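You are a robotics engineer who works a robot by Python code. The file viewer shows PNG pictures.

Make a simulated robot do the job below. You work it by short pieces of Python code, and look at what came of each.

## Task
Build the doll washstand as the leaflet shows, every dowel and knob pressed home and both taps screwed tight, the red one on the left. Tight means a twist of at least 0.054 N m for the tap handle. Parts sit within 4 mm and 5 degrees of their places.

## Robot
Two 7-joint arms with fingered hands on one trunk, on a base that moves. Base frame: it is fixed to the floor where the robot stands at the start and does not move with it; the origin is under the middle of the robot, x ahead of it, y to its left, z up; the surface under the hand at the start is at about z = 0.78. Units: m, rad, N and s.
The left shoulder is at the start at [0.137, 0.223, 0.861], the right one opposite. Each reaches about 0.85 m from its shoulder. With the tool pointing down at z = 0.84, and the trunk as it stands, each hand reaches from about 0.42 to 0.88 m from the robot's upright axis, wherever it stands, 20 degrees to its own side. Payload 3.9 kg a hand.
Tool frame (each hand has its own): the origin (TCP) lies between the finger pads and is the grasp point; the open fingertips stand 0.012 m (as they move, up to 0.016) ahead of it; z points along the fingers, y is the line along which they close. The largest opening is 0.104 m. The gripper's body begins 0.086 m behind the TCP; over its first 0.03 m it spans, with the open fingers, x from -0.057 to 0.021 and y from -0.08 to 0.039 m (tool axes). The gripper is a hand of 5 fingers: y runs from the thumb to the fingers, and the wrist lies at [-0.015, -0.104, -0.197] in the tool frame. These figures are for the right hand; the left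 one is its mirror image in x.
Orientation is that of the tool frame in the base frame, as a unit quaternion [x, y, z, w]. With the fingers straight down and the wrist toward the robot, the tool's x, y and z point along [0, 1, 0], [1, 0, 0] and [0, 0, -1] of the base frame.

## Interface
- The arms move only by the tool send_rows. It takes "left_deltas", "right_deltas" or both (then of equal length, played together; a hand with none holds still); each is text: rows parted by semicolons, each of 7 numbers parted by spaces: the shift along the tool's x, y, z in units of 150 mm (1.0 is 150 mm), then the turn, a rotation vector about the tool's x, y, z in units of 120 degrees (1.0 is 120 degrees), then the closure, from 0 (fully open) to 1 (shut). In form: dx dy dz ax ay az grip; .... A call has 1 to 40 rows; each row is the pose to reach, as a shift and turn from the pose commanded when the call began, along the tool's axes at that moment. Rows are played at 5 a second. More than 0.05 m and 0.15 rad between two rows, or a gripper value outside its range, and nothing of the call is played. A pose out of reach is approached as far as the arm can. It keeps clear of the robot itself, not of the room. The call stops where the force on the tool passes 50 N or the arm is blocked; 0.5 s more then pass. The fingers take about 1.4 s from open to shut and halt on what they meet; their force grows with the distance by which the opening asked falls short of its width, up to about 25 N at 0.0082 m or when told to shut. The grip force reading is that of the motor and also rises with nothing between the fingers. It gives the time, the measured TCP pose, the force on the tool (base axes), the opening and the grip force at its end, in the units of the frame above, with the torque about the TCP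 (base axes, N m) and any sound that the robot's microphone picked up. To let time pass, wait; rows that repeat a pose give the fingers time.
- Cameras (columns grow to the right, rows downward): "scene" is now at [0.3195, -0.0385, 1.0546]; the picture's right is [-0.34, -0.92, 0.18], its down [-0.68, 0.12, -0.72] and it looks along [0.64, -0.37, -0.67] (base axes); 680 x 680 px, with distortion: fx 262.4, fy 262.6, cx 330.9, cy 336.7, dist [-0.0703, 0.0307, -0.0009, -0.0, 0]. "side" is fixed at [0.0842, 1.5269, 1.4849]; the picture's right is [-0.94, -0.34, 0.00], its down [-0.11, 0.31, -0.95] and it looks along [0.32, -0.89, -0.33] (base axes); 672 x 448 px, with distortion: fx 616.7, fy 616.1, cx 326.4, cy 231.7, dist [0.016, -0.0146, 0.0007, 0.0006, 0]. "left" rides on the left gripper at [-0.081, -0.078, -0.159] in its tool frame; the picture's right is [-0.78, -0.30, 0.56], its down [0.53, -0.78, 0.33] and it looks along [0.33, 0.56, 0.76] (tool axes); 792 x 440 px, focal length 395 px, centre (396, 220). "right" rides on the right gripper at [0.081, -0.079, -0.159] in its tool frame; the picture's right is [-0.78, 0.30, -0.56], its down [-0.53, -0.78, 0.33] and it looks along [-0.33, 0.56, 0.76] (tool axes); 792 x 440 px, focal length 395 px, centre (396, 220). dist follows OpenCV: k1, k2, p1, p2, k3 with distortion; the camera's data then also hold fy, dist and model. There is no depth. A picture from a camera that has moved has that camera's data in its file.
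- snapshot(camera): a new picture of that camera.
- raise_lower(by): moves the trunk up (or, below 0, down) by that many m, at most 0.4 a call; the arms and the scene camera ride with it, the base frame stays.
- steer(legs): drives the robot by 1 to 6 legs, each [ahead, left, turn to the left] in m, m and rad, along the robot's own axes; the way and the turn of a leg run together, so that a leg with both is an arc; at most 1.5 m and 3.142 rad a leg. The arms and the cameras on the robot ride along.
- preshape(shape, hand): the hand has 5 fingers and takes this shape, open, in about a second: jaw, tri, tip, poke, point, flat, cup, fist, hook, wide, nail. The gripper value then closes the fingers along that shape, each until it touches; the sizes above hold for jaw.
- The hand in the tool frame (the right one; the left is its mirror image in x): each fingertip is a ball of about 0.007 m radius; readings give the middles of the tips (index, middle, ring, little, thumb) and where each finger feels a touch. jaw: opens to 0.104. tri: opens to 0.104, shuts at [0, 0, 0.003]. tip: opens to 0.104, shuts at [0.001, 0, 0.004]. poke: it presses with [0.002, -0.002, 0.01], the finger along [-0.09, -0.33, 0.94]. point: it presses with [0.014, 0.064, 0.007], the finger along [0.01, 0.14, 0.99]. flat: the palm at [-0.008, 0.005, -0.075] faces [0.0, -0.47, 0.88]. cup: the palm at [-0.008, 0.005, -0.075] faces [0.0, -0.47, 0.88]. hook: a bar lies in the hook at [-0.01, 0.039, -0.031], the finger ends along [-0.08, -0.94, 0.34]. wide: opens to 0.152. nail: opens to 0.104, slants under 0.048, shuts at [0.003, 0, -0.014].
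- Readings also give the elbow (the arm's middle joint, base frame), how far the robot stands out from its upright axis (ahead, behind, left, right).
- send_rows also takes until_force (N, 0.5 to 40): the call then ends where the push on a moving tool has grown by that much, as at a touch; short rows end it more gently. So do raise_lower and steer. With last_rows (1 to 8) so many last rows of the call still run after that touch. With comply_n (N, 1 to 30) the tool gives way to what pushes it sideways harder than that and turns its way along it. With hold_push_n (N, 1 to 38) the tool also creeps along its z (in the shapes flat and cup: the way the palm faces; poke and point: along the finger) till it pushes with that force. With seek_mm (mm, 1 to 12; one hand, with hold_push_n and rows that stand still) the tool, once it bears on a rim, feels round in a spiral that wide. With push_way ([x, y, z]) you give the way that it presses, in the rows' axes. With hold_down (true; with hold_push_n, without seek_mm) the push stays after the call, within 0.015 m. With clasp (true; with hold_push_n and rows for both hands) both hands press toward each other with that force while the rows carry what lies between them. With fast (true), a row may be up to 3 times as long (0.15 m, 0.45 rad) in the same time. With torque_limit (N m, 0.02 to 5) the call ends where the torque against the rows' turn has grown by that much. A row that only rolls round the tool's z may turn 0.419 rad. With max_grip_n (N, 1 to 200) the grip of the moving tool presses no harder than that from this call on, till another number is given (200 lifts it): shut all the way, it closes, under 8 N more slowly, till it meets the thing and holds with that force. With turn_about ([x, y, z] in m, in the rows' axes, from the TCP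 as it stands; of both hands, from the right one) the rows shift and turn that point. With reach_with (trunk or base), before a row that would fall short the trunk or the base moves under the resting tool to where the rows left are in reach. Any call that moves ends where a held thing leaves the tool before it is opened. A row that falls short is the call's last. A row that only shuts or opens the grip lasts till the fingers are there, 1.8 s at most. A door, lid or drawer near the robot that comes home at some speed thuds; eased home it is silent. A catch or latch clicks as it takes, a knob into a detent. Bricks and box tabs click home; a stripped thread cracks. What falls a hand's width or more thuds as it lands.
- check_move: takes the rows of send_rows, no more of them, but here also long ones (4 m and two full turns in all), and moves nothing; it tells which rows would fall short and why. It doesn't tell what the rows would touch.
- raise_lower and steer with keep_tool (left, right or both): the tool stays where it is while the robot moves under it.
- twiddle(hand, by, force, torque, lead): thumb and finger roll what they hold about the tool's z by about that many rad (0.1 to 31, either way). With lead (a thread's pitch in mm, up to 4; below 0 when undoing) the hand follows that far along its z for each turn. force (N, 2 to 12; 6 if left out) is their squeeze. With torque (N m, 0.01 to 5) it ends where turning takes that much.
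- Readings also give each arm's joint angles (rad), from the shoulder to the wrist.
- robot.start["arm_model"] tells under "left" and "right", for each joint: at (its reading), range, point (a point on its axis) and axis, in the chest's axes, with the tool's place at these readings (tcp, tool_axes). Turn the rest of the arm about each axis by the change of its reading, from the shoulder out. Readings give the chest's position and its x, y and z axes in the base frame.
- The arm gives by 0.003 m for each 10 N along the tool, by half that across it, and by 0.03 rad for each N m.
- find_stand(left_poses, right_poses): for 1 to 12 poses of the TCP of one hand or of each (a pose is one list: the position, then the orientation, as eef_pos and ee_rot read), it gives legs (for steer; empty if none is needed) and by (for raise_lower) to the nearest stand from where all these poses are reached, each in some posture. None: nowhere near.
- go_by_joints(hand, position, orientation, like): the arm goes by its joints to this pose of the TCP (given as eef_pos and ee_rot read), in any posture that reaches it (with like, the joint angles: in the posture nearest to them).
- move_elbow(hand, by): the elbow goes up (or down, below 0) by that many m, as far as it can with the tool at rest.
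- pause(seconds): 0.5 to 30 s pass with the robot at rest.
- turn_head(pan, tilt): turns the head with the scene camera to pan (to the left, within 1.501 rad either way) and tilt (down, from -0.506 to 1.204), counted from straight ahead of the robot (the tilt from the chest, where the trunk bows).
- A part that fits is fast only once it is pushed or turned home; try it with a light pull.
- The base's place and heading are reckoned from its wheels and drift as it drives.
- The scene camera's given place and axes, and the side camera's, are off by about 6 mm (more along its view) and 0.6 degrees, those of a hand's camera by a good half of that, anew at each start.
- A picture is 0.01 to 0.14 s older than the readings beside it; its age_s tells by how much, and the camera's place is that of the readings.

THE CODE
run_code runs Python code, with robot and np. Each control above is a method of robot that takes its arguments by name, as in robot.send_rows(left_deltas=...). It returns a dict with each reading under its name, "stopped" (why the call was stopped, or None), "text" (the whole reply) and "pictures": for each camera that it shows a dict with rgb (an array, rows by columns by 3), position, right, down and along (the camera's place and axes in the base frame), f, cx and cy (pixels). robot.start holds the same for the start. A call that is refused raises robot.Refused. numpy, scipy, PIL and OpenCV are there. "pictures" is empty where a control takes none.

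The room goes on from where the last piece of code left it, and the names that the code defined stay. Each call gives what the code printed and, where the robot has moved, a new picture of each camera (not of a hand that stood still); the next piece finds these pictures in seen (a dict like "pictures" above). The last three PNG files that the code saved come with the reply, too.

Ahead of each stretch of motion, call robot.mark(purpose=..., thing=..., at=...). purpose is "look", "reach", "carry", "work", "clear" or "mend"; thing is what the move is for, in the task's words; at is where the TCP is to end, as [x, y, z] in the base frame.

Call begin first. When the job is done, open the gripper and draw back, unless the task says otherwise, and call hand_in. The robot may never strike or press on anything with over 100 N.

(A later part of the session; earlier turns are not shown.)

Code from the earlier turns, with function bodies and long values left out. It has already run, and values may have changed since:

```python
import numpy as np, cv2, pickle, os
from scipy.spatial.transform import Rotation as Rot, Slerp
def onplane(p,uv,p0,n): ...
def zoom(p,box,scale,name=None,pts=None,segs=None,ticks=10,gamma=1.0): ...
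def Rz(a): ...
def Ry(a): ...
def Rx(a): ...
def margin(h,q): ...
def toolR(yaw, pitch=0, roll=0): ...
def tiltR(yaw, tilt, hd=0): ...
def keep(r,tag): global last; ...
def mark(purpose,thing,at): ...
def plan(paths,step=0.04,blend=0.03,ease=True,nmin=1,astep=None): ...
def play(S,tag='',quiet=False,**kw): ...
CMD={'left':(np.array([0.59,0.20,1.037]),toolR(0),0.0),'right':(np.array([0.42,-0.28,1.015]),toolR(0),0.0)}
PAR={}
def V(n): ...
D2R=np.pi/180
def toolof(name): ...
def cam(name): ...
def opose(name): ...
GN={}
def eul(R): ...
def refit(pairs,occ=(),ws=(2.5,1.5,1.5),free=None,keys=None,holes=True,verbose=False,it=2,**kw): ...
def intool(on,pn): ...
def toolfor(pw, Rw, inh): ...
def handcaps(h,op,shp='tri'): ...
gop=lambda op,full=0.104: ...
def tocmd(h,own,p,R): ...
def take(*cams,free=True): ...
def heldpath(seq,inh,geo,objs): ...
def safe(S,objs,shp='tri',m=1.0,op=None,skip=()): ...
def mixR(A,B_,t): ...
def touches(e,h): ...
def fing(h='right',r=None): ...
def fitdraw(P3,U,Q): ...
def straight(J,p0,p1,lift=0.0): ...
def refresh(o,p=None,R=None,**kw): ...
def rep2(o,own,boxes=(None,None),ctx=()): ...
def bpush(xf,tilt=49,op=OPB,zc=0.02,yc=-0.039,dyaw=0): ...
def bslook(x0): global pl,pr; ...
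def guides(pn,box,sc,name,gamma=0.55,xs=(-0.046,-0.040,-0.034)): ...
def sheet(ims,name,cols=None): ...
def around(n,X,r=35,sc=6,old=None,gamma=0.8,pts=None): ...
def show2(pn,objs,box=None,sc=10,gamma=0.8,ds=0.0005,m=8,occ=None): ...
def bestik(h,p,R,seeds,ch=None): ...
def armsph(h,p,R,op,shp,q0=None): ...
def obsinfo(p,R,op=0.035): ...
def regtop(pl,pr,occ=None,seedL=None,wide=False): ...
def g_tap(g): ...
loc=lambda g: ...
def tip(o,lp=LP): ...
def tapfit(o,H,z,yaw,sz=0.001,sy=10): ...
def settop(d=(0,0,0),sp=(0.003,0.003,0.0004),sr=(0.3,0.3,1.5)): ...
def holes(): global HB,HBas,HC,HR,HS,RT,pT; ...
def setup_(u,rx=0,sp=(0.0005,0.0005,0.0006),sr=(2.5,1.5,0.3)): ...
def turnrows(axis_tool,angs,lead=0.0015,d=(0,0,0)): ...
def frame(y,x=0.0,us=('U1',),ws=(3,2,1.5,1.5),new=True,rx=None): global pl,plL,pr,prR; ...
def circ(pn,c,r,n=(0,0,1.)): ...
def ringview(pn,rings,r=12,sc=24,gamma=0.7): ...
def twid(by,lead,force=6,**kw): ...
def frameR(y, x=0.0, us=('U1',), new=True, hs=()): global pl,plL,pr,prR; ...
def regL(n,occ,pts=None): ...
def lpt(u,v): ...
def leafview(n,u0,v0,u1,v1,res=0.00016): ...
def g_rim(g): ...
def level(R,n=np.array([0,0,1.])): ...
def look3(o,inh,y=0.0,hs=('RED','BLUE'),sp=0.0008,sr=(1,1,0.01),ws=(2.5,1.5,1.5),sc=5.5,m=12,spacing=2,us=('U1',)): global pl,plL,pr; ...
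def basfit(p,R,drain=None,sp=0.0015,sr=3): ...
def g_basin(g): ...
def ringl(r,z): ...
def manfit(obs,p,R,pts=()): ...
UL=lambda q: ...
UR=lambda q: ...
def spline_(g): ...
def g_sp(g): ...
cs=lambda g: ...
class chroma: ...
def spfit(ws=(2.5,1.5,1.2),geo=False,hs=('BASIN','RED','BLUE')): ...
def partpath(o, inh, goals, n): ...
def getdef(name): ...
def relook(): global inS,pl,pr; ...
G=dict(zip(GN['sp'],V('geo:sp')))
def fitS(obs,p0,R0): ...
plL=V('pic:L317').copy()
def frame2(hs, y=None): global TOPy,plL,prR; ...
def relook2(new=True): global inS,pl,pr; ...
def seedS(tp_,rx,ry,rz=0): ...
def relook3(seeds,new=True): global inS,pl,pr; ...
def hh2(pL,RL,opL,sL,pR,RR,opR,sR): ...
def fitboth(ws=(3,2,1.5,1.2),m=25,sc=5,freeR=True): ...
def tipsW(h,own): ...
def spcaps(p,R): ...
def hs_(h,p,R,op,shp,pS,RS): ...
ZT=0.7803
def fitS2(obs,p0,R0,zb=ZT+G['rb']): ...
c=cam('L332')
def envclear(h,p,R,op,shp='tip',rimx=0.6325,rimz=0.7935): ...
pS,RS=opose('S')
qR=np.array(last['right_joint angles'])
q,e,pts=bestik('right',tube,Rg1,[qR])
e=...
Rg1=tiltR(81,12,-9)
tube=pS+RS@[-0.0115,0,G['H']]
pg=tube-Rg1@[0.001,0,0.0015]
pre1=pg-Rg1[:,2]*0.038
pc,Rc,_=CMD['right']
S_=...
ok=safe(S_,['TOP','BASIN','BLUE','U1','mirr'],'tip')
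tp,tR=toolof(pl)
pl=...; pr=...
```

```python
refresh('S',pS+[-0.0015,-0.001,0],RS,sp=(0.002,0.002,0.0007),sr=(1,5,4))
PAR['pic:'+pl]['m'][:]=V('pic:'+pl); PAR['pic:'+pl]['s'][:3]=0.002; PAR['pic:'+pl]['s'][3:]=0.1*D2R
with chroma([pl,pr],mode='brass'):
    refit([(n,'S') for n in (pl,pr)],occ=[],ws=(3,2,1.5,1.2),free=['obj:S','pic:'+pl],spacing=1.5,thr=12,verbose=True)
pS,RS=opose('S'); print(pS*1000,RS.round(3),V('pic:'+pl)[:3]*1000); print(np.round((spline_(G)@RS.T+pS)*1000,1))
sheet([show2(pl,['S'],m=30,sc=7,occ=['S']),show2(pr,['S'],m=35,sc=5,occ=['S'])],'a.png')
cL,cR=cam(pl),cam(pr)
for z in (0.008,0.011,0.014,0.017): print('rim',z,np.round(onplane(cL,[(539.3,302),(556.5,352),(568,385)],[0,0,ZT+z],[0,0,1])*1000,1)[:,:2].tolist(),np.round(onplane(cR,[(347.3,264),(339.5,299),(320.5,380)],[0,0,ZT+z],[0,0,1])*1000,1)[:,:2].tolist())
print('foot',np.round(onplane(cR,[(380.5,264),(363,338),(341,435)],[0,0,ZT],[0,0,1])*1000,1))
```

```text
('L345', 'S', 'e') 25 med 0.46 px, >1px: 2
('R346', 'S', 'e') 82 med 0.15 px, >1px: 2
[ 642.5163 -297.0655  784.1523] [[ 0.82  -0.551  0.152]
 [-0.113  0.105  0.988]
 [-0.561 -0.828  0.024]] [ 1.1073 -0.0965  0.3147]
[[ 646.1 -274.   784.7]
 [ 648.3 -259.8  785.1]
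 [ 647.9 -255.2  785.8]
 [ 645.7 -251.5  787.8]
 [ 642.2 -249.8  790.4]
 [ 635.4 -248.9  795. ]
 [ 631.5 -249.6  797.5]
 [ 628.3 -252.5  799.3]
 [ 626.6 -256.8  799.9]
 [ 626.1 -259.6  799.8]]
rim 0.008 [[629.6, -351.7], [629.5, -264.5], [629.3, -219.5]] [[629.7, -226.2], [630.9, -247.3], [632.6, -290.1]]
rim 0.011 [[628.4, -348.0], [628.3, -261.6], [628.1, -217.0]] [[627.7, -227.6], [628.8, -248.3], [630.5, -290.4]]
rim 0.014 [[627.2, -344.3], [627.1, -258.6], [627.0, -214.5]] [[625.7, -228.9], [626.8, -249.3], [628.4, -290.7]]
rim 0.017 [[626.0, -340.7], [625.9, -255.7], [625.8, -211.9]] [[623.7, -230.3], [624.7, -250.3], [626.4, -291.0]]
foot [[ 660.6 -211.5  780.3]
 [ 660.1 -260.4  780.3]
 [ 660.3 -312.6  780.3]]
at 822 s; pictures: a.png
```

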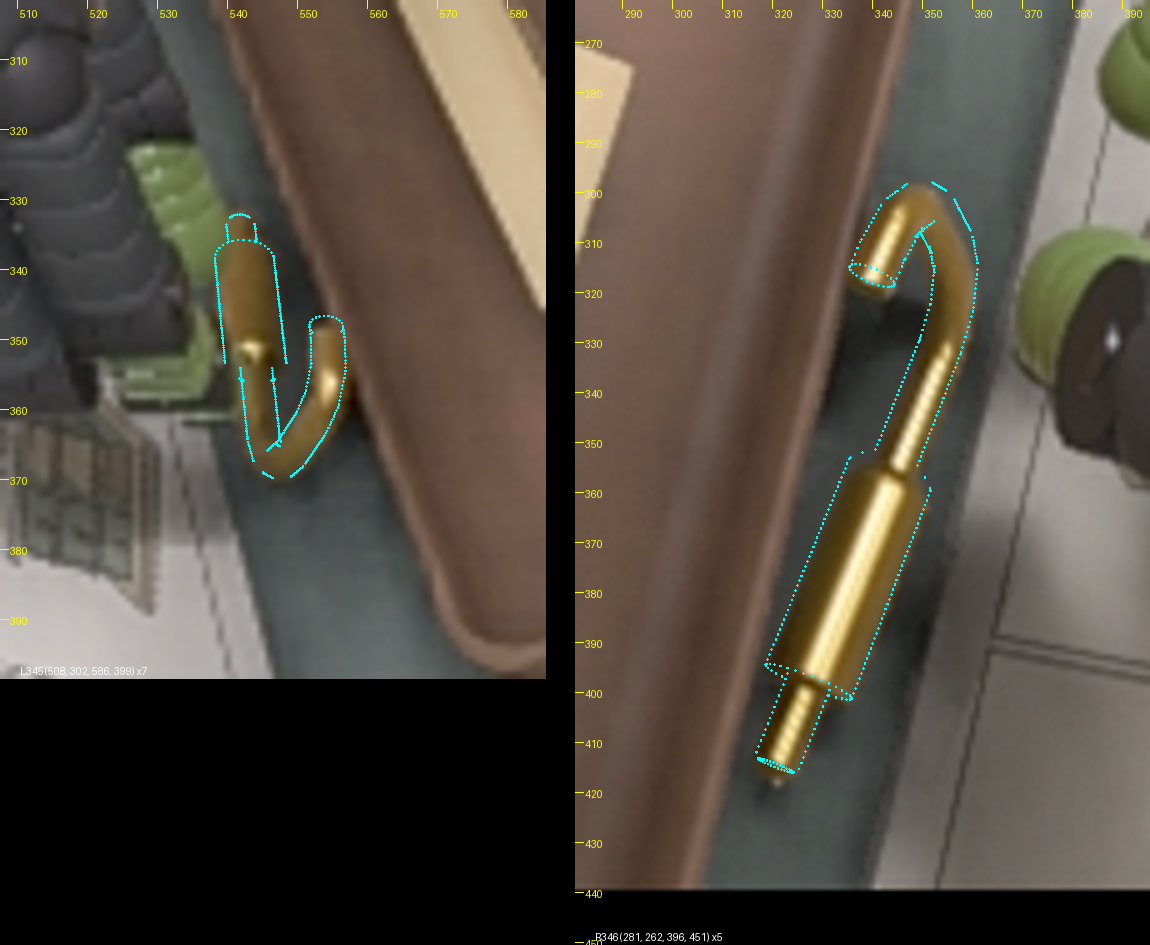

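```python
tube=pS+RS@[-0.0130,0,G['H']]; nrm=-RS[:,1]
pg=tube-nrm*0.0012-Rg1@[0.0005,0.0,0.0033]
print(np.round(tube*1000,1),envclear('right',pg,Rg1,0.012,rimx=0.6285),hs_('right',pg,Rg1,0.012,'tip',pS,RS))
pc,Rc=tocmd('right',pr,pg,Rg1)
S_={'right':[(pc-Rc[:,2]*z,Rc,gop(0.012)) for z in (0.030,0.022,0.015,0.010,0.006,0.003,0.001,0)]}
mark('mend','spout',pc)
r=play(S_,'R down arch',until_force=2.5); fing('right')
prS=V('pic:'+pr).copy(); plS=V('pic:'+pl).copy()
pl,pr=take('left','right'); PAR['pic:'+pl]['v'][:]=plS; PAR['pic:'+pr]['v'][:]=prS
T_=tipsW('right',pr); print('tips in spout frame',np.round((T_[[0,4]]-pS)@RS*1000,1))
sheet([show2(pl,['S'],m=30,sc=7,occ=['S']),show2(pr,['S'],m=35,sc=5,occ=['S'])],'a.png')
```

```text
[ 639.  -249.4  792.6] [(12.5, 'leaf', 'l3'), (-0.9, 'rim', 'thumb'), (3.1, 'table', 'i1')] (0.5, 'thumb')
t=824.0 stopped=None
  right [ 0.6374 -0.2509  0.7956] yaw 81.14 z [ 0.2039 -0.0337 -0.9784] F [ 1.4  0.  -0.6] M [ 0.01  0.01 -0.02] open 0.0128 gf 0.1 
     q [1.122, 0.628, -0.623, 1.192, 1.417, -1.417, -1.22] elb [ 0.304 -0.401  0.923]
  | right joints allow a turn about the tool's z of: [4.538, -1.396]
  meas-cmd right [-0.5 -1.4  0.8] [ 0.08 -0.03  0.24]
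   i [ 639.3 -237.1  791.8] tool [ 1.  13.9  3.6] touch-mid W None
   m [ 635.8 -254.8  843. ] tool [ -8.9  -4.2 -46.6] touch-mid W None
   t [ 636.4 -265.1  792.3] tool [ -0.5 -14.2   3.5] touch-mid W None
tips in spout frame [[-12.3   1.7  60.1]
 [-11.9  -0.   32. ]]
at 824 s; pictures: scene, right, side, a.png
```

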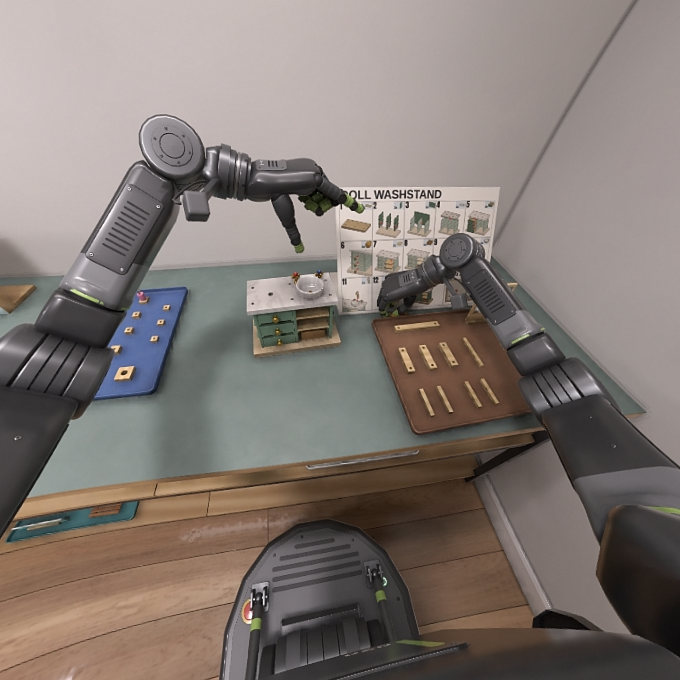

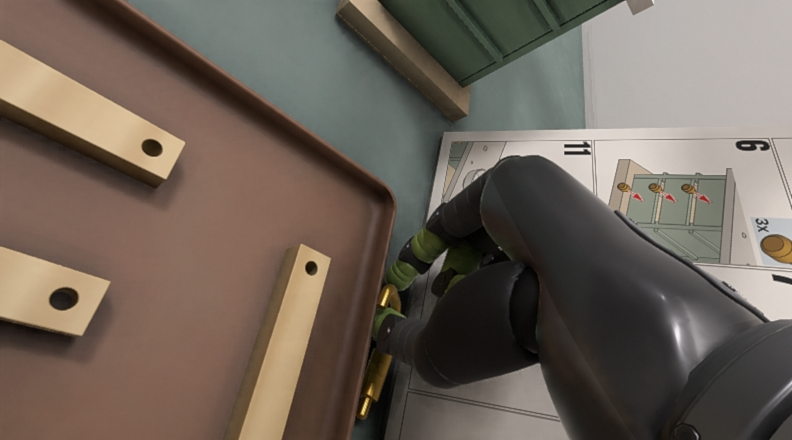

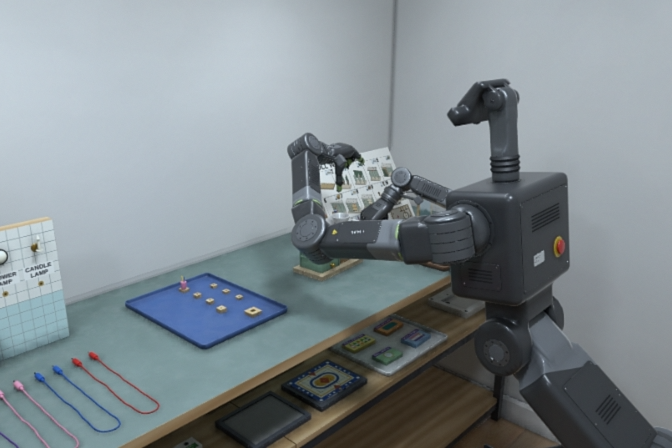

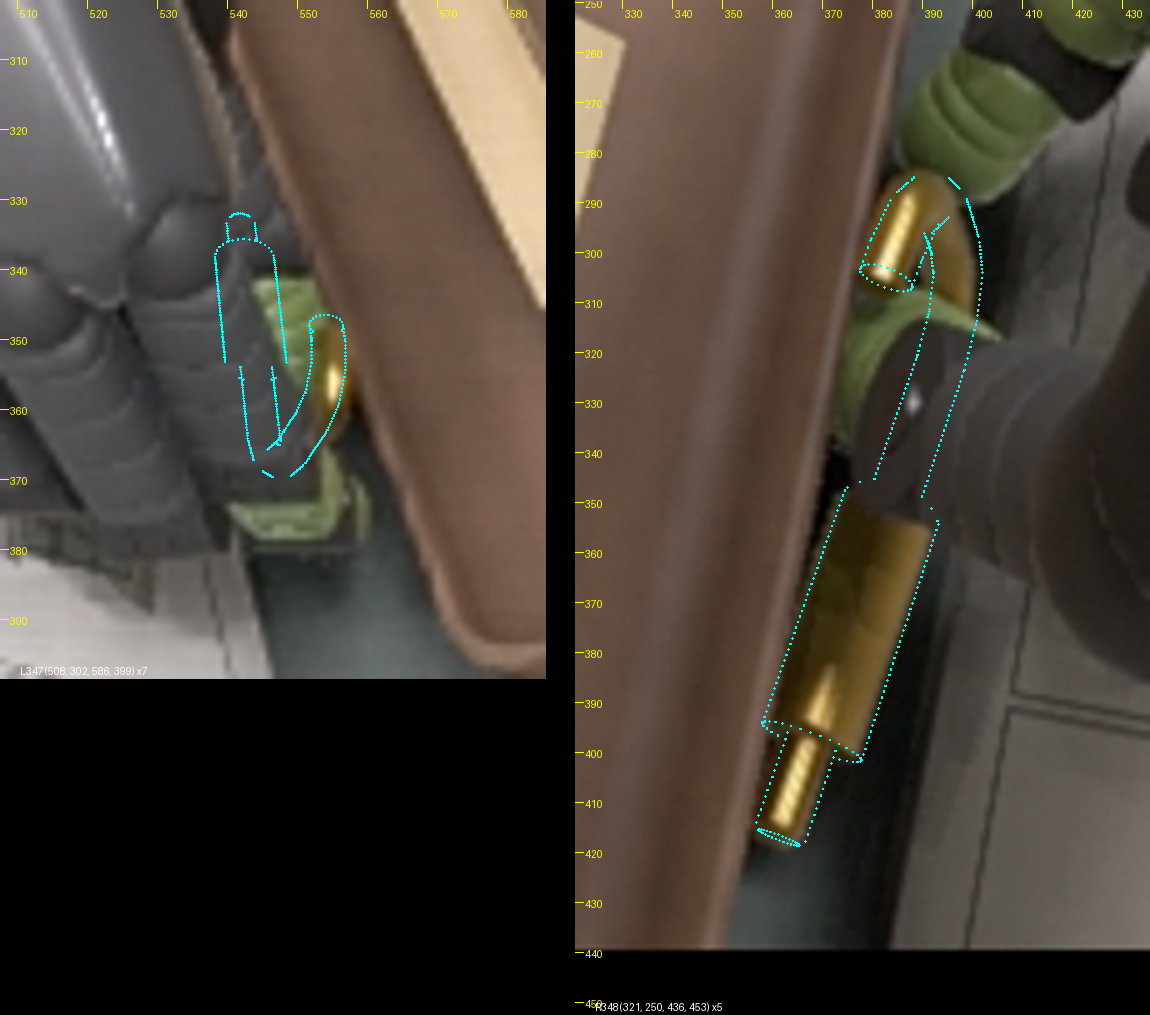

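```python
pc,Rc,_=CMD['right']
def wedge(h):
    f=np.array(last[h+'_fingertips']); t=touches(last,h)
    if not t or t[0] is None or t[4] is None: print('no two touches',t); return None
    a,b=f[0],f[4]; ta,tb=np.array(t[0]),np.array(t[4]); u=(a-b)/np.linalg.norm(a-b); off=(ta+tb)/2-(a+b)/2; off-=u*(off@u)
    print('mid dist %.1f chord %.1f'%(np.linalg.norm(a-b)*1e3,np.linalg.norm(ta-tb)*1e3),'offset of touches from the line (tool)',np.round(off*1e3,1),'angles',[round(float(np.degrees(np.arccos(abs(v@u)/np.linalg.norm(v))))) for v in (ta-a,tb-b)]); return off
r=play({'right':[(pc,Rc,1.0)]},'R close arch',max_grip_n=5); fing('right'); wedge('right')
pr=take('right'); PAR['pic:'+pr]['v'][:]=prS
show2(pr,['S'],m=35,sc=5,occ=['S']).save('a.png')
```

```text
t=825.3 stopped=None
  right [ 0.6376 -0.2506  0.796 ] yaw 81.14 z [ 0.2039 -0.0337 -0.9784] F [ 0.6 -0.3 -0.7] M [0.01 0.02 0.02] open 0.0013 gf 5.4 
     q [1.122, 0.627, -0.623, 1.192, 1.417, -1.417, -1.22] elb [ 0.303 -0.403  0.924]
  | left_mean force: [-0.1, -0.03, 0.37]
  | right_mean force: [0.1, -0.13, 0.45]
  | right_touch: [[0.0004, 0.0017, 0.0038], -, -, -, [0.0001, -0.0049, 0.0033]]
  | right joints allow a turn about the tool's z of: [4.538, -1.396]
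  meas-cmd right [-0.3 -1.2  1.2] [ 0.08 -0.03  0.24]
   i [ 638.2 -243.4  791.7] tool [1.4 7.2 4.1] touch-mid W [ 0.1 -5.6  0.5]
   m [ 635.6 -254.3  848.8] tool [ -9.5  -4.1 -51.9] touch-mid W None
   t [ 636.5 -259.9  793.1] tool [ 0.2 -9.4  2.9] touch-mid W [ 0.9  4.4 -0.4]
mid dist 16.7 chord 6.6 offset of touches from the line (tool) [-0.5  0.   0.1] angles [6, 5]
at 825 s; pictures: scene, right, side, a.png
```

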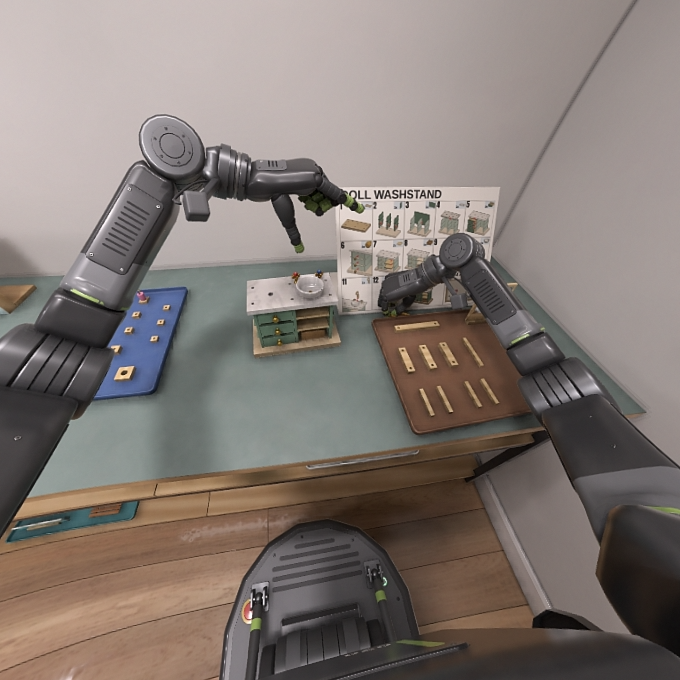

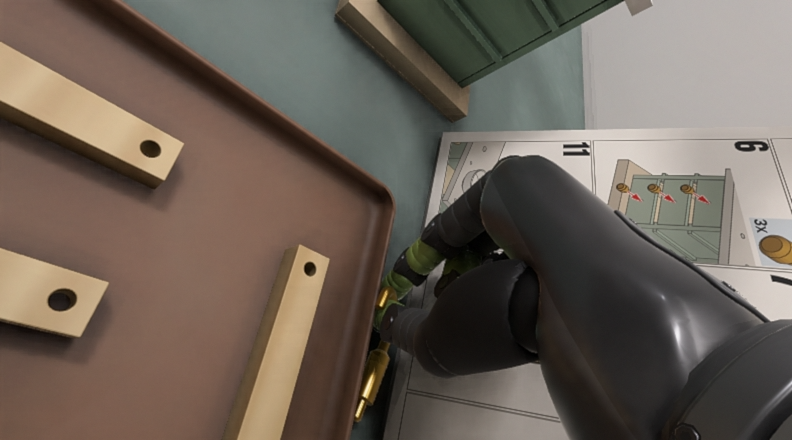

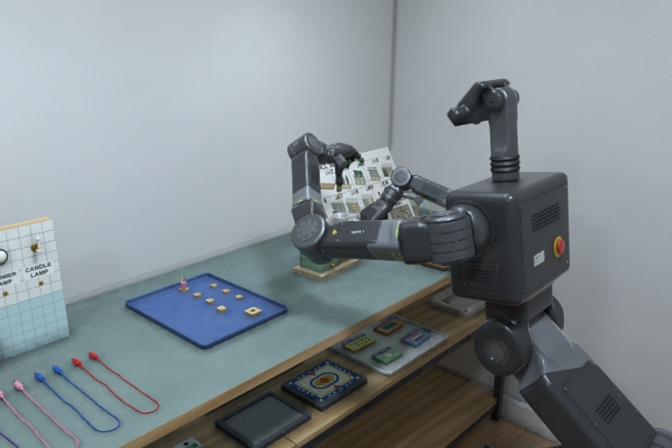

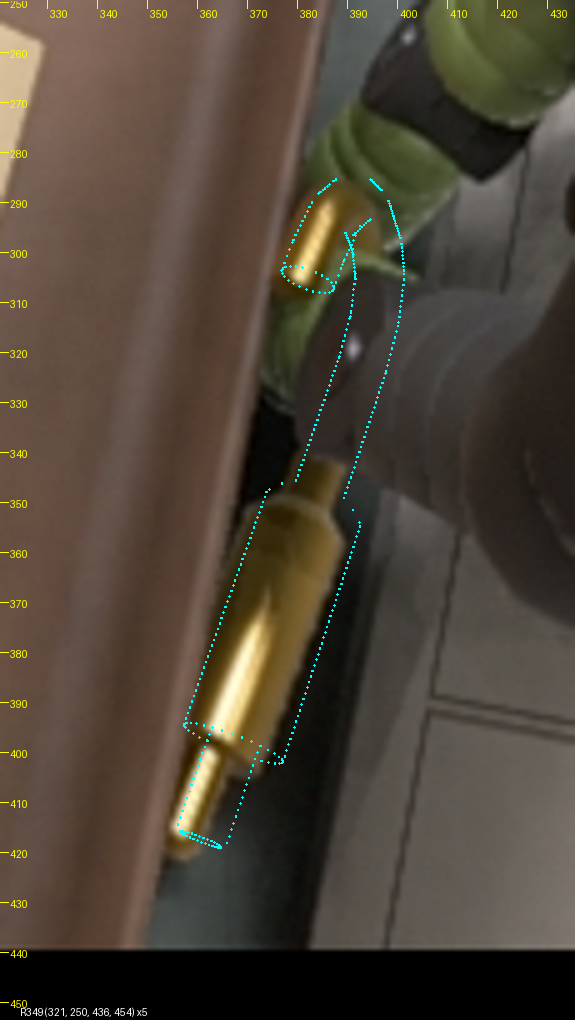

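```python
pc,Rc,_=CMD['right']
tp,tR=toolof(pr); inSR=(tR.T@(pS+[-0.002,-0.001,0]-tp),tR.T@Rz(-2)@RS)
mark('mend','spout',pc+[0,0,0.03])
r=play({'right':[(pc+[0,0,z],Rc,1.0) for z in (0.002,0.006,0.012,0.02,0.027,0.031)]},'R lift'); fing('right'); wedge('right')
pl,pr=take('left','right'); PAR['pic:'+pl]['v'][:]=plS; PAR['pic:'+pr]['v'][:]=prS
tp,tR=toolof(pr); refresh('S',tp+tR@inSR[0],tR@inSR[1],sp=0.002,sr=(4,4,4))
sheet([show2(pl,['S'],m=30,sc=7,occ=['S']),show2(pr,['S'],m=35,sc=5,occ=['S'])],'a.png')
```

```text
t=827.0 stopped=None
  right [ 0.6378 -0.2496  0.826 ] yaw 81.02 z [ 0.204  -0.0359 -0.9783] F [ 0.2 -0.6  0.4] M [0.   0.   0.01] open 0.0006 gf 5.3 
     q [1.169, 0.634, -0.616, 1.211, 1.424, -1.466, -1.18] elb [ 0.307 -0.404  0.935]
  | right_touch: [[0.0007, 0.0025, 0.0038], -, -, -, [0.0004, -0.0038, 0.0027]]
  | right joints allow a turn about the tool's z of: [4.538, -1.745]
  meas-cmd right [-0.1 -0.2  0.2] [-0.02 -0.04  0.12]
   i [ 638.7 -243.   822.1] tool [0.9 6.7 3.8] touch-mid W [-0.5 -4.2  0.1]
   m [ 634.  -251.7  883.4] tool [ -8.6  -2.8 -56.8] touch-mid W None
   t [ 636.7 -259.   823.2] tool [ 0.2 -9.4  2.9] touch-mid W [0.6 5.6 0.1]
mid dist 16.1 chord 6.4 offset of touches from the line (tool) [-0.   0.  -0.1] angles [3, 5]
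at 827 s; pictures: scene, right, side, a.png
```

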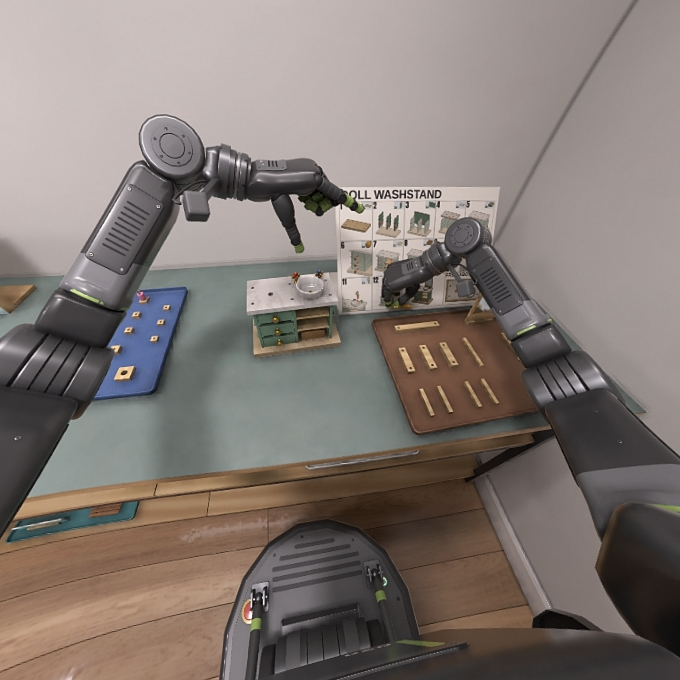

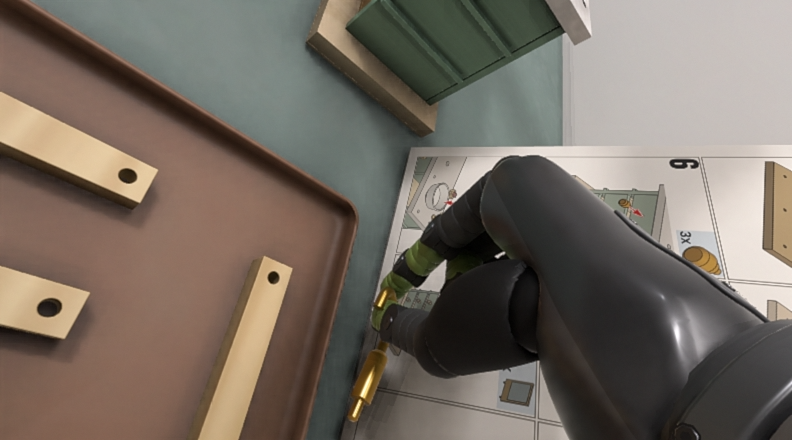

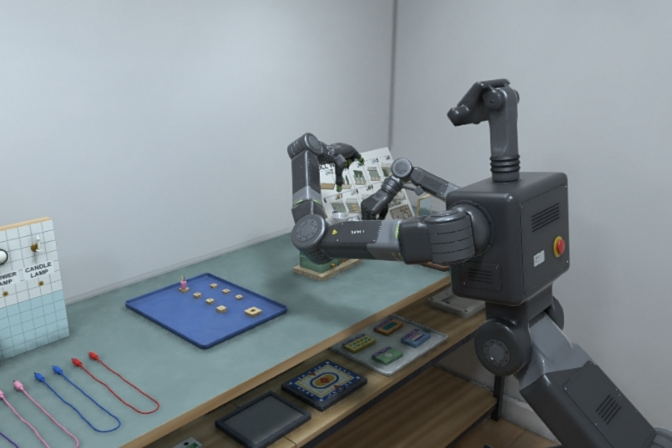

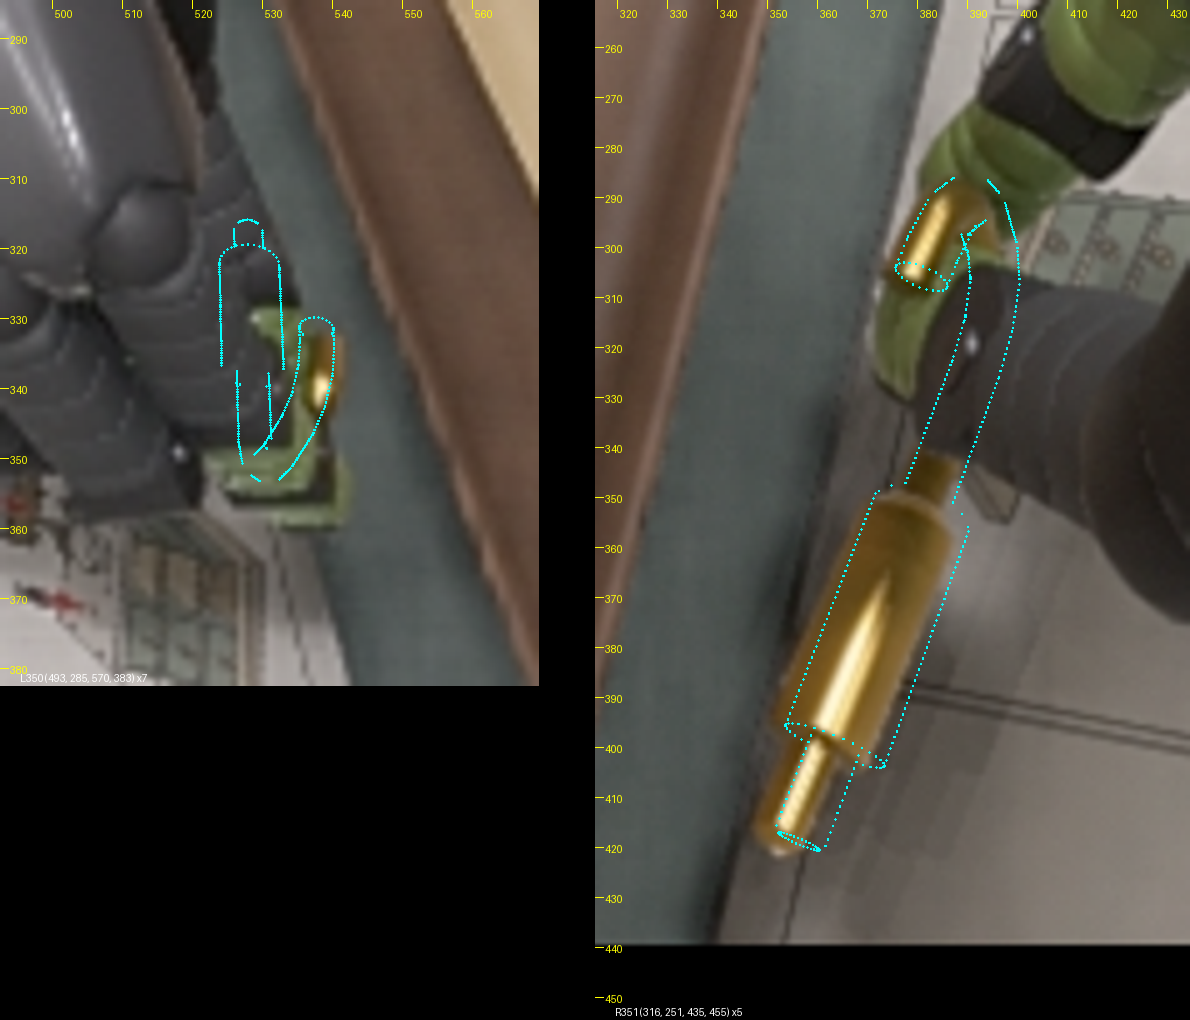

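```python
def tubepin(h,own,o='S'):
    # where the touches lie in the part's frame
    tp,tR=toolof(own); t=touches(last,h); p_,R_=opose(o); return np.round((np.array([tp+tR@t[0],tp+tR@t[4]])-p_)@R_*1000,1)
refresh('S',sp=0.0012,sr=(3,3,3))
with chroma([pr],mode='brass'):
    refit([(pr,'S')],occ=[],ws=(3,2,1.5,1.2),free=['obj:S'],spacing=1.5,thr=12,verbose=True)
print(tubepin('right',pr)); inSR=intool('S',pr); print(inSR[0]*1000,inSR[1].round(3))
show2(pr,['S'],m=20,sc=5,occ=['S']).save('a.png')
qR=np.array(last['right_joint angles']); qL=np.array(last['left_joint angles'])
inSL=(np.array([0,0,0.003+0.030]),toolR(-87).T@Rz(3))
res=[]
for P in ((0.50,-0.05,0.93),(0.52,-0.06,0.97),(0.50,-0.10,0.95),(0.55,-0.07,1.0)):
  for yw in (-15,3,25):
    for lx in (0,-20,-35):
      for ly in (0,15):
        Rs=Rz(yw)@Rx(lx)@Ry(ly); a=toolfor(np.array(P),Rs,inSR); b=toolfor(np.array(P),Rs,inSL)
        q1,e1,_=bestik('right',*a,[qR]); q2,e2,_=bestik('left',*b,[qL])
        if e1<1e-3 and e2<1e-3: res.append((round(min(margin('right',q1).min(),margin('left',q2).min()),2),P,yw,lx,ly,round(margin('right',q1).min(),2),round(np.degrees(np.linalg.norm(Rot.from_matrix(a[1]@Rc.T).as_rotvec()))),np.round(q1,1).tolist()))
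for x in sorted(res,reverse=True)[:22]: print(x)
print([x[:7] for x in res if x[2]==3 and x[4]==0])
```

```text
('R351', 'S', 'e') 66 med 0.41 px, >1px: 4
[[-12.3  -0.4  49.9]
 [-13.2  -1.3  43.6]]
[ -7.3479 -47.0858  14.7052] [[-0.594  0.805  0.021]
 [ 0.025 -0.008  1.   ]
 [ 0.804  0.594 -0.015]]
(np.float64(0.61), (0.55, -0.07, 1.0), 25, -20, 0, np.float64(0.61), 75, [0.6, 0.3, -0.1, 1.9, 1.9, -0.8, -1.2])
(np.float64(0.59), (0.55, -0.07, 1.0), 25, -35, 0, np.float64(0.59), 65, [0.7, 0.4, -0.2, 1.9, 1.8, -0.9, -1.2])
(np.float64(0.58), (0.55, -0.07, 1.0), 25, 0, 0, np.float64(0.58), 90, [0.5, 0.2, -0.0, 1.9, 2.0, -0.8, -1.2])
(np.float64(0.56), (0.55, -0.07, 1.0), 25, 0, 15, np.float64(0.56), 82, [0.6, 0.4, -0.1, 2.0, 1.7, -0.6, -0.6])
(np.float64(0.56), (0.52, -0.06, 0.97), 25, 0, 0, np.float64(0.56), 90, [0.4, 0.2, -0.0, 2.0, 2.1, -0.8, -1.2])
(np.float64(0.54), (0.5, -0.1, 0.95), 25, 0, 0, np.float64(0.54), 90, [0.3, 0.2, 0.1, 2.0, 2.2, -0.9, -1.3])
(np.float64(0.53), (0.55, -0.07, 1.0), 25, -20, 15, np.float64(0.53), 66, [0.7, 0.5, -0.2, 2.0, 1.6, -0.7, -0.7])
(np.float64(0.52), (0.52, -0.06, 0.97), 25, -20, 0, np.float64(0.52), 75, [0.5, 0.3, -0.1, 2.0, 1.9, -0.8, -1.2])
(np.float64(0.52), (0.5, -0.05, 0.93), 25, 0, 0, np.float64(0.52), 90, [0.3, 0.1, -0.0, 2.0, 2.1, -0.8, -1.4])
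(np.float64(0.5), (0.55, -0.07, 1.0), 25, -35, 15, np.float64(0.5), 55, [0.8, 0.5, -0.3, 2.0, 1.5, -0.8, -0.7])
(np.float64(0.49), (0.5, -0.05, 0.93), 25, -20, 0, np.float64(0.49), 75, [0.4, 0.3, -0.1, 2.0, 2.0, -0.8, -1.4])
(np.float64(0.49), (0.5, -0.1, 0.95), 25, -20, 0, np.float64(0.49), 75, [0.4, 0.4, 0.0, 2.0, 2.0, -0.9, -1.3])
(np.float64(0.48), (0.52, -0.06, 0.97), 25, -35, 0, np.float64(0.48), 65, [0.6, 0.4, -0.2, 2.0, 1.8, -0.9, -1.2])
(np.float64(0.47), (0.52, -0.06, 0.97), 25, 0, 15, np.float64(0.47), 82, [0.5, 0.4, -0.1, 2.0, 1.8, -0.6, -0.7])
(np.float64(0.45), (0.5, -0.05, 0.93), 25, 0, 15, np.float64(0.45), 82, [0.4, 0.3, -0.1, 2.1, 1.8, -0.6, -0.9])
(np.float64(0.45), (0.5, -0.1, 0.95), 25, 0, 15, np.float64(0.45), 82, [0.4, 0.4, -0.0, 2.1, 1.9, -0.7, -0.8])
(np.float64(0.44), (0.5, -0.1, 0.95), 25, -35, 0, np.float64(0.44), 65, [0.5, 0.5, -0.1, 2.1, 1.9, -0.9, -1.3])
(np.float64(0.43), (0.5, -0.05, 0.93), 25, -35, 0, np.float64(0.43), 65, [0.5, 0.4, -0.2, 2.1, 1.8, -0.8, -1.3])
(np.float64(0.42), (0.52, -0.06, 0.97), 25, -20, 15, np.float64(0.42), 66, [0.6, 0.5, -0.2, 2.1, 1.6, -0.7, -0.7])
(np.float64(0.39), (0.55, -0.07, 1.0), 3, 0, 0, np.float64(0.39), 94, [0.4, 0.3, -0.2, 2.1, 1.7, -0.2, -1.0])
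(np.float64(0.39), (0.5, -0.1, 0.95), 25, -20, 15, np.float64(0.39), 66, [0.5, 0.5, -0.1, 2.1, 1.7, -0.7, -0.8])
(np.float64(0.38), (0.52, -0.06, 0.97), 25, -35, 15, np.float64(0.38), 55, [0.7, 0.5, -0.3, 2.1, 1.4, -0.8, -0.6])
[(np.float64(0.34), (0.5, -0.05, 0.93), 3, 0, 0, np.float64(0.34), 94), (np.float64(0.25), (0.5, -0.05, 0.93), 3, -20, 0, np.float64(0.25), 77), (np.float64(0.2), (0.5, -0.05, 0.93), 3, -35, 0, np.float64(0.2), 65), (np.float64(0.33), (0.52, -0.06, 0.97), 3, 0, 0, np.float64(0.33), 94), (np.float64(0.26), (0.52, -0.06, 0.97), 3, -20, 0, np.float64(0.26), 77), (np.float64(0.23), (0.52, -0.06, 0.97), 3, -35, 0, np.float64(0.23), 65), (np.float64(0.3), (0.5, -0.1, 0.95), 3, 0, 0, np.float64(0.3), 94), (np.float64(0.23), (0.5, -0.1, 0.95), 3, -20, 0, np.float64(0.23), 77), (np.float64(0.18), (0.5, -0.1, 0.95), 3, -35, 0, np.float64(0.18), 65), (np.float64(0.39), (0.55, -0.07, 1.0), 3, 0, 0, np.float64(0.39), 94), (np.float64(0.34), (0.55, -0.07, 1.0), 3, -20, 0, np.float64(0.34), 77), (np.float64(0.32), (0.55, -0.07, 1.0), 3, -35, 0, np.float64(0.32), 65)]
at 827 s; pictures: a.png
```

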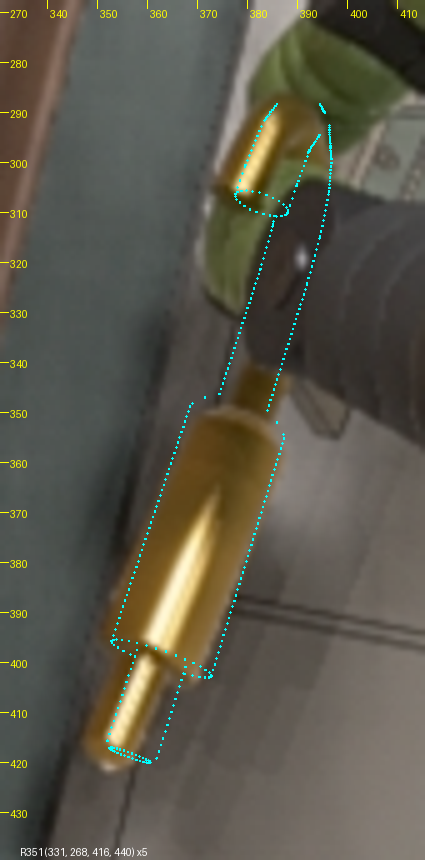

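```python
tp,tR=toolof(pr); inSR=(tR.T@(pS+[-0.0035,-0.001,0.030]-tp),tR.T@Rz(-3)@RS)
# keep the tube between the touches
tt=np.mean(np.array([touches(last,'right')[0],touches(last,'right')[4]]),0); inSR=(tt-inSR[1]@[-0.013,0,G['H']],inSR[1]); print(inSR[0]*1000)
PH=np.array([0.52,-0.08,0.975]); RH=Rz(20)@Rx(-15)
aR=toolfor(PH,RH,inSR); bL=toolfor(PH,RH,inSL); preL=bL[0]+RH[:,2]*0.042
print(aR[0],bL[0],'final gaps',hh2(bL[0],bL[1],0.002,'tip',aR[0],aR[1],0.001,'tip'),hh2(bL[0],bL[1],0.018,'tip',aR[0],aR[1],0.001,'tip'),min(hh2(bL[0]+RH[:,2]*z,bL[1],0.018,'tip',aR[0],aR[1],0.001,'tip') for z in np.linspace(0,0.042,10)))
pc,Rc,_=CMD['right']; offL=np.array([0.0025,0.0005,0.0005])
S_=plan({'right':[(pc+[-0.03,0,0.035],Rc,1.0),(np.array([0.53,-0.18,0.95]),mixR(Rc,aR[1],0.6),1.0),(aR[0]-[0.001,0,0],aR[1],1.0)],
         'left':[(preL-offL+[0.02,0.02,0.02],mixR(CMD['left'][1],bL[1],0.7),gop(0.03)),(preL-offL,bL[1],gop(0.018))]},step=0.022,blend=0.03,astep=0.12)
print(len(S_['right']))
ok=safe(S_,['TOP','BASIN','BLUE','U1','mirr'],'tip',op=None)
print([hh2(a[0]+offL,a[1],0.104*(1-a[2]),'tip',b[0],b[1],0.001,'tip')[0] for a,b in zip(S_['left'],S_['right'])],min(envclear('right',s[0],s[1],0.002)[0] for s in S_['right']),min(envclear('right',s[0],s[1],0.002)[2] for s in S_['right']))
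print(heldpath(S_['right'],inSR,'sp',['TOP','U1','board']))
```

```text
[ -6.017  -47.7094  13.3434]
[ 0.5026 -0.0759  1.0216] [ 0.5171 -0.072   1.0069] final gaps (0.4, 'i1', 'thumb') (3.8, 'i1', 'thumb') (2.8, 'i1', 'thumb')
20
right clear [(80.1, 'TOP', 'thumb', 42), (80.2, 'TOP', 'thumb', 43), (80.6, 'TOP', 'thumb', 41)]
left clear [(79.7, 'BASIN', 'thumb', 0), (80.1, 'BASIN', 'thumb', 1), (80.9, 'BASIN', 'thumb', 2)]
right 20 rows; sim err 0.0002 margin 0.50 elbow zmin 0.78 q end [ 0.53  0.34 -0.05  1.94  2.04 -0.9  -1.26] elb [ 0.2  -0.33  0.78]
left 20 rows; sim err 0.0002 margin 0.63 elbow zmin 1.00 q end [ 1.63  0.34 -0.96  1.67  1.48 -1.25  0.05] elb [0.38 0.32 1.04]
every row is in reach
[172.0, 166.5, 159.0, 152.1, 146.7, 142.6, 139.8, 138.2, 137.6, 133.3, 128.1, 123.2, 112.5, 95.7, 77.2, 55.6, 34.0, 18.1, 11.2, 9.8] (38.2, 'leaf', 'l3') (42.9, 'table', 'i1')
[(73.4, 'TOP', 15), (74.1, 'TOP', 14), (79.4, 'TOP', 16), (79.7, 'TOP', 13)]
at 827 s; pictures: scene, side
```

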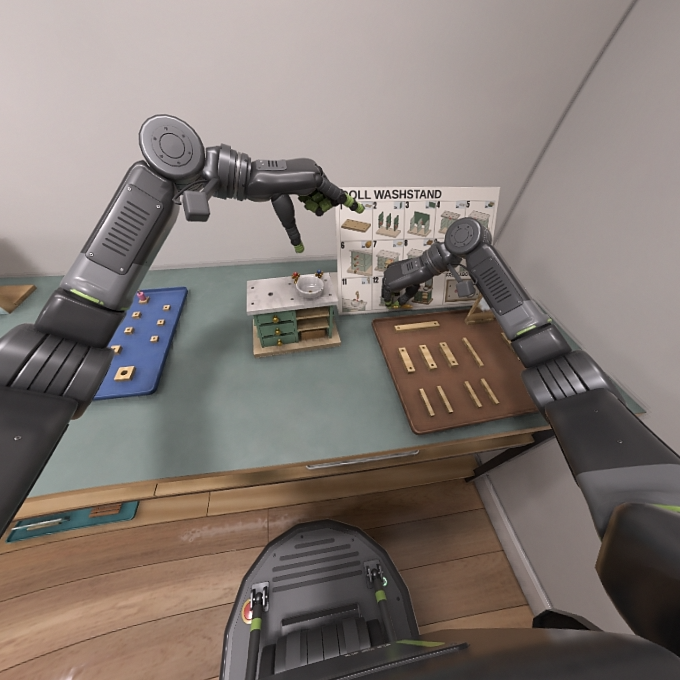

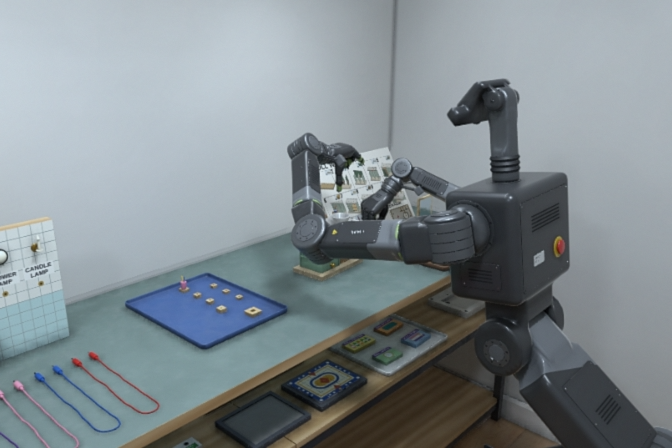

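```python
inSL=(np.array([0,0,0.003+0.030]),toolR(-79).T@Rz(3))
PH=np.array([0.52,-0.08,0.99]); RH=Rz(17)@Rx(-15)
aR=toolfor(PH,RH,inSR); bL=toolfor(PH,RH,inSL); preL=bL[0]+RH[:,2]*0.044
print('final gaps',hh2(bL[0],bL[1],0.002,'tip',aR[0],aR[1],0.003,'tip'),min(hh2(bL[0]+RH[:,2]*z,bL[1],0.018,'tip',aR[0],aR[1],0.003,'tip') for z in np.linspace(0,0.042,10)))
S_=plan({'right':[(pc+[-0.03,0,0.035],Rc,1.0),(np.array([0.53,-0.18,0.96]),mixR(Rc,aR[1],0.6),1.0),(aR[0]-[0.001,0,0],aR[1],1.0)],
         'left':[(preL-offL+[0.02,0.02,0.02],mixR(CMD['left'][1],bL[1],0.7),gop(0.03)),(preL-offL,bL[1],gop(0.018))]},step=0.02,blend=0.03,astep=0.11)
ok=safe(S_,['TOP','BASIN','BLUE','U1','mirr'],'tip',op=None)
hc=[hh2(a[0]+offL,a[1],0.104*(1-a[2]),'tip',b[0],b[1],0.001,'tip')[0] for a,b in zip(S_['left'],S_['right'])]; print(min(hc))
if ok and min(hc)>6:
    mark('mend','spout',aR[0]); r=play(S_,'to handover2'); fing('right'); wedge('right')
    pl,pr=take('left','right'); PAR['pic:'+pl]['v'][:]=plL; PAR['pic:'+pr]['v'][:]=[0.001,0,0,0,0,0]
    tp,tR=toolof(pr); refresh('S',tp+tR@inSR[0],tR@inSR[1],sp=0.002,sr=(4,4,4))
    sheet([show2(pl,['S'],m=35,sc=5,occ=['S']),show2(pr,['S'],m=30,sc=5,occ=['S'])],'a.png')
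```

```text
final gaps (0.6, 'thumb', 'thumb') (3.0, 'thumb', 'i1')
right clear [(87.4, 'TOP', 'thumb', 46), (87.5, 'TOP', 'thumb', 45), (87.7, 'TOP', 'thumb', 47)]
left clear [(79.9, 'BASIN', 'thumb', 0), (80.5, 'BASIN', 'thumb', 1), (81.5, 'BASIN', 'thumb', 2)]
right 22 rows; sim err 0.0001 margin 0.50 elbow zmin 0.78 q end [ 0.54  0.36 -0.06  2.    1.97 -0.82 -1.19] elb [ 0.2  -0.33  0.78]
left 22 rows; sim err 0.0002 margin 0.63 elbow zmin 1.00 q end [ 1.67  0.34 -0.96  1.66  1.46 -1.26  0.17] elb [0.38 0.32 1.06]
every row is in reach
11.3
t=831.8 stopped=None
  right [ 0.5013 -0.0755  1.0374] yaw 112.25 z [ 0.4933  0.8483 -0.1925] F [ 0.1  0.3 -0.3] M [-0.01 -0.01  0.  ] open 0.0006 gf 4.8 
     q [0.529, 0.374, -0.068, 2.007, 1.993, -0.808, -1.203] elb [ 0.199 -0.335  0.788]
  left [ 0.5119 -0.063   1.0641] yaw -64.80 z [ 0.0791 -0.2507 -0.9648] F [-0.5  0.   0.6] M [-0.05 -0.04  0.01] open 0.0162 gf 0.0 
     q [1.66, 0.34, -0.951, 1.681, 1.445, -1.271, 0.176] elb [0.384 0.321 1.058]
  | right_touch: [[0.0012, 0.0025, 0.0054], -, -, -, [0.0, -0.0038, 0.0031]]
  | left joints allow a turn about the tool's z of: [1.745, -2.967]
  | right joints allow a turn about the tool's z of: [0.349, -2.967]
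  meas-cmd right [-0.5 -0.4  0.8] [ 0.06 -0.15  0.07]
  meas-cmd left [ 0.2 -1.5  0.2] [-0.18 -0.22 -0.05]
   i [ 501.6  -70.  1042.8] tool [0.9 6.7 3.8] touch-mid W [ 1.   0.3 -4.4]
   m [ 481.  -128.3 1047.7] tool [ -8.6  -2.8 -56.8] touch-mid W None
   t [ 503.6  -75.6 1027.8] tool [ 0.2 -9.4  2.9] touch-mid W [-0.4  1.7  5.3]
mid dist 16.1 chord 6.8 offset of touches from the line (tool) [ 0.  -0.   0.9] angles [25, 5]
at 832 s; pictures: scene, right, left, side, a.png
```

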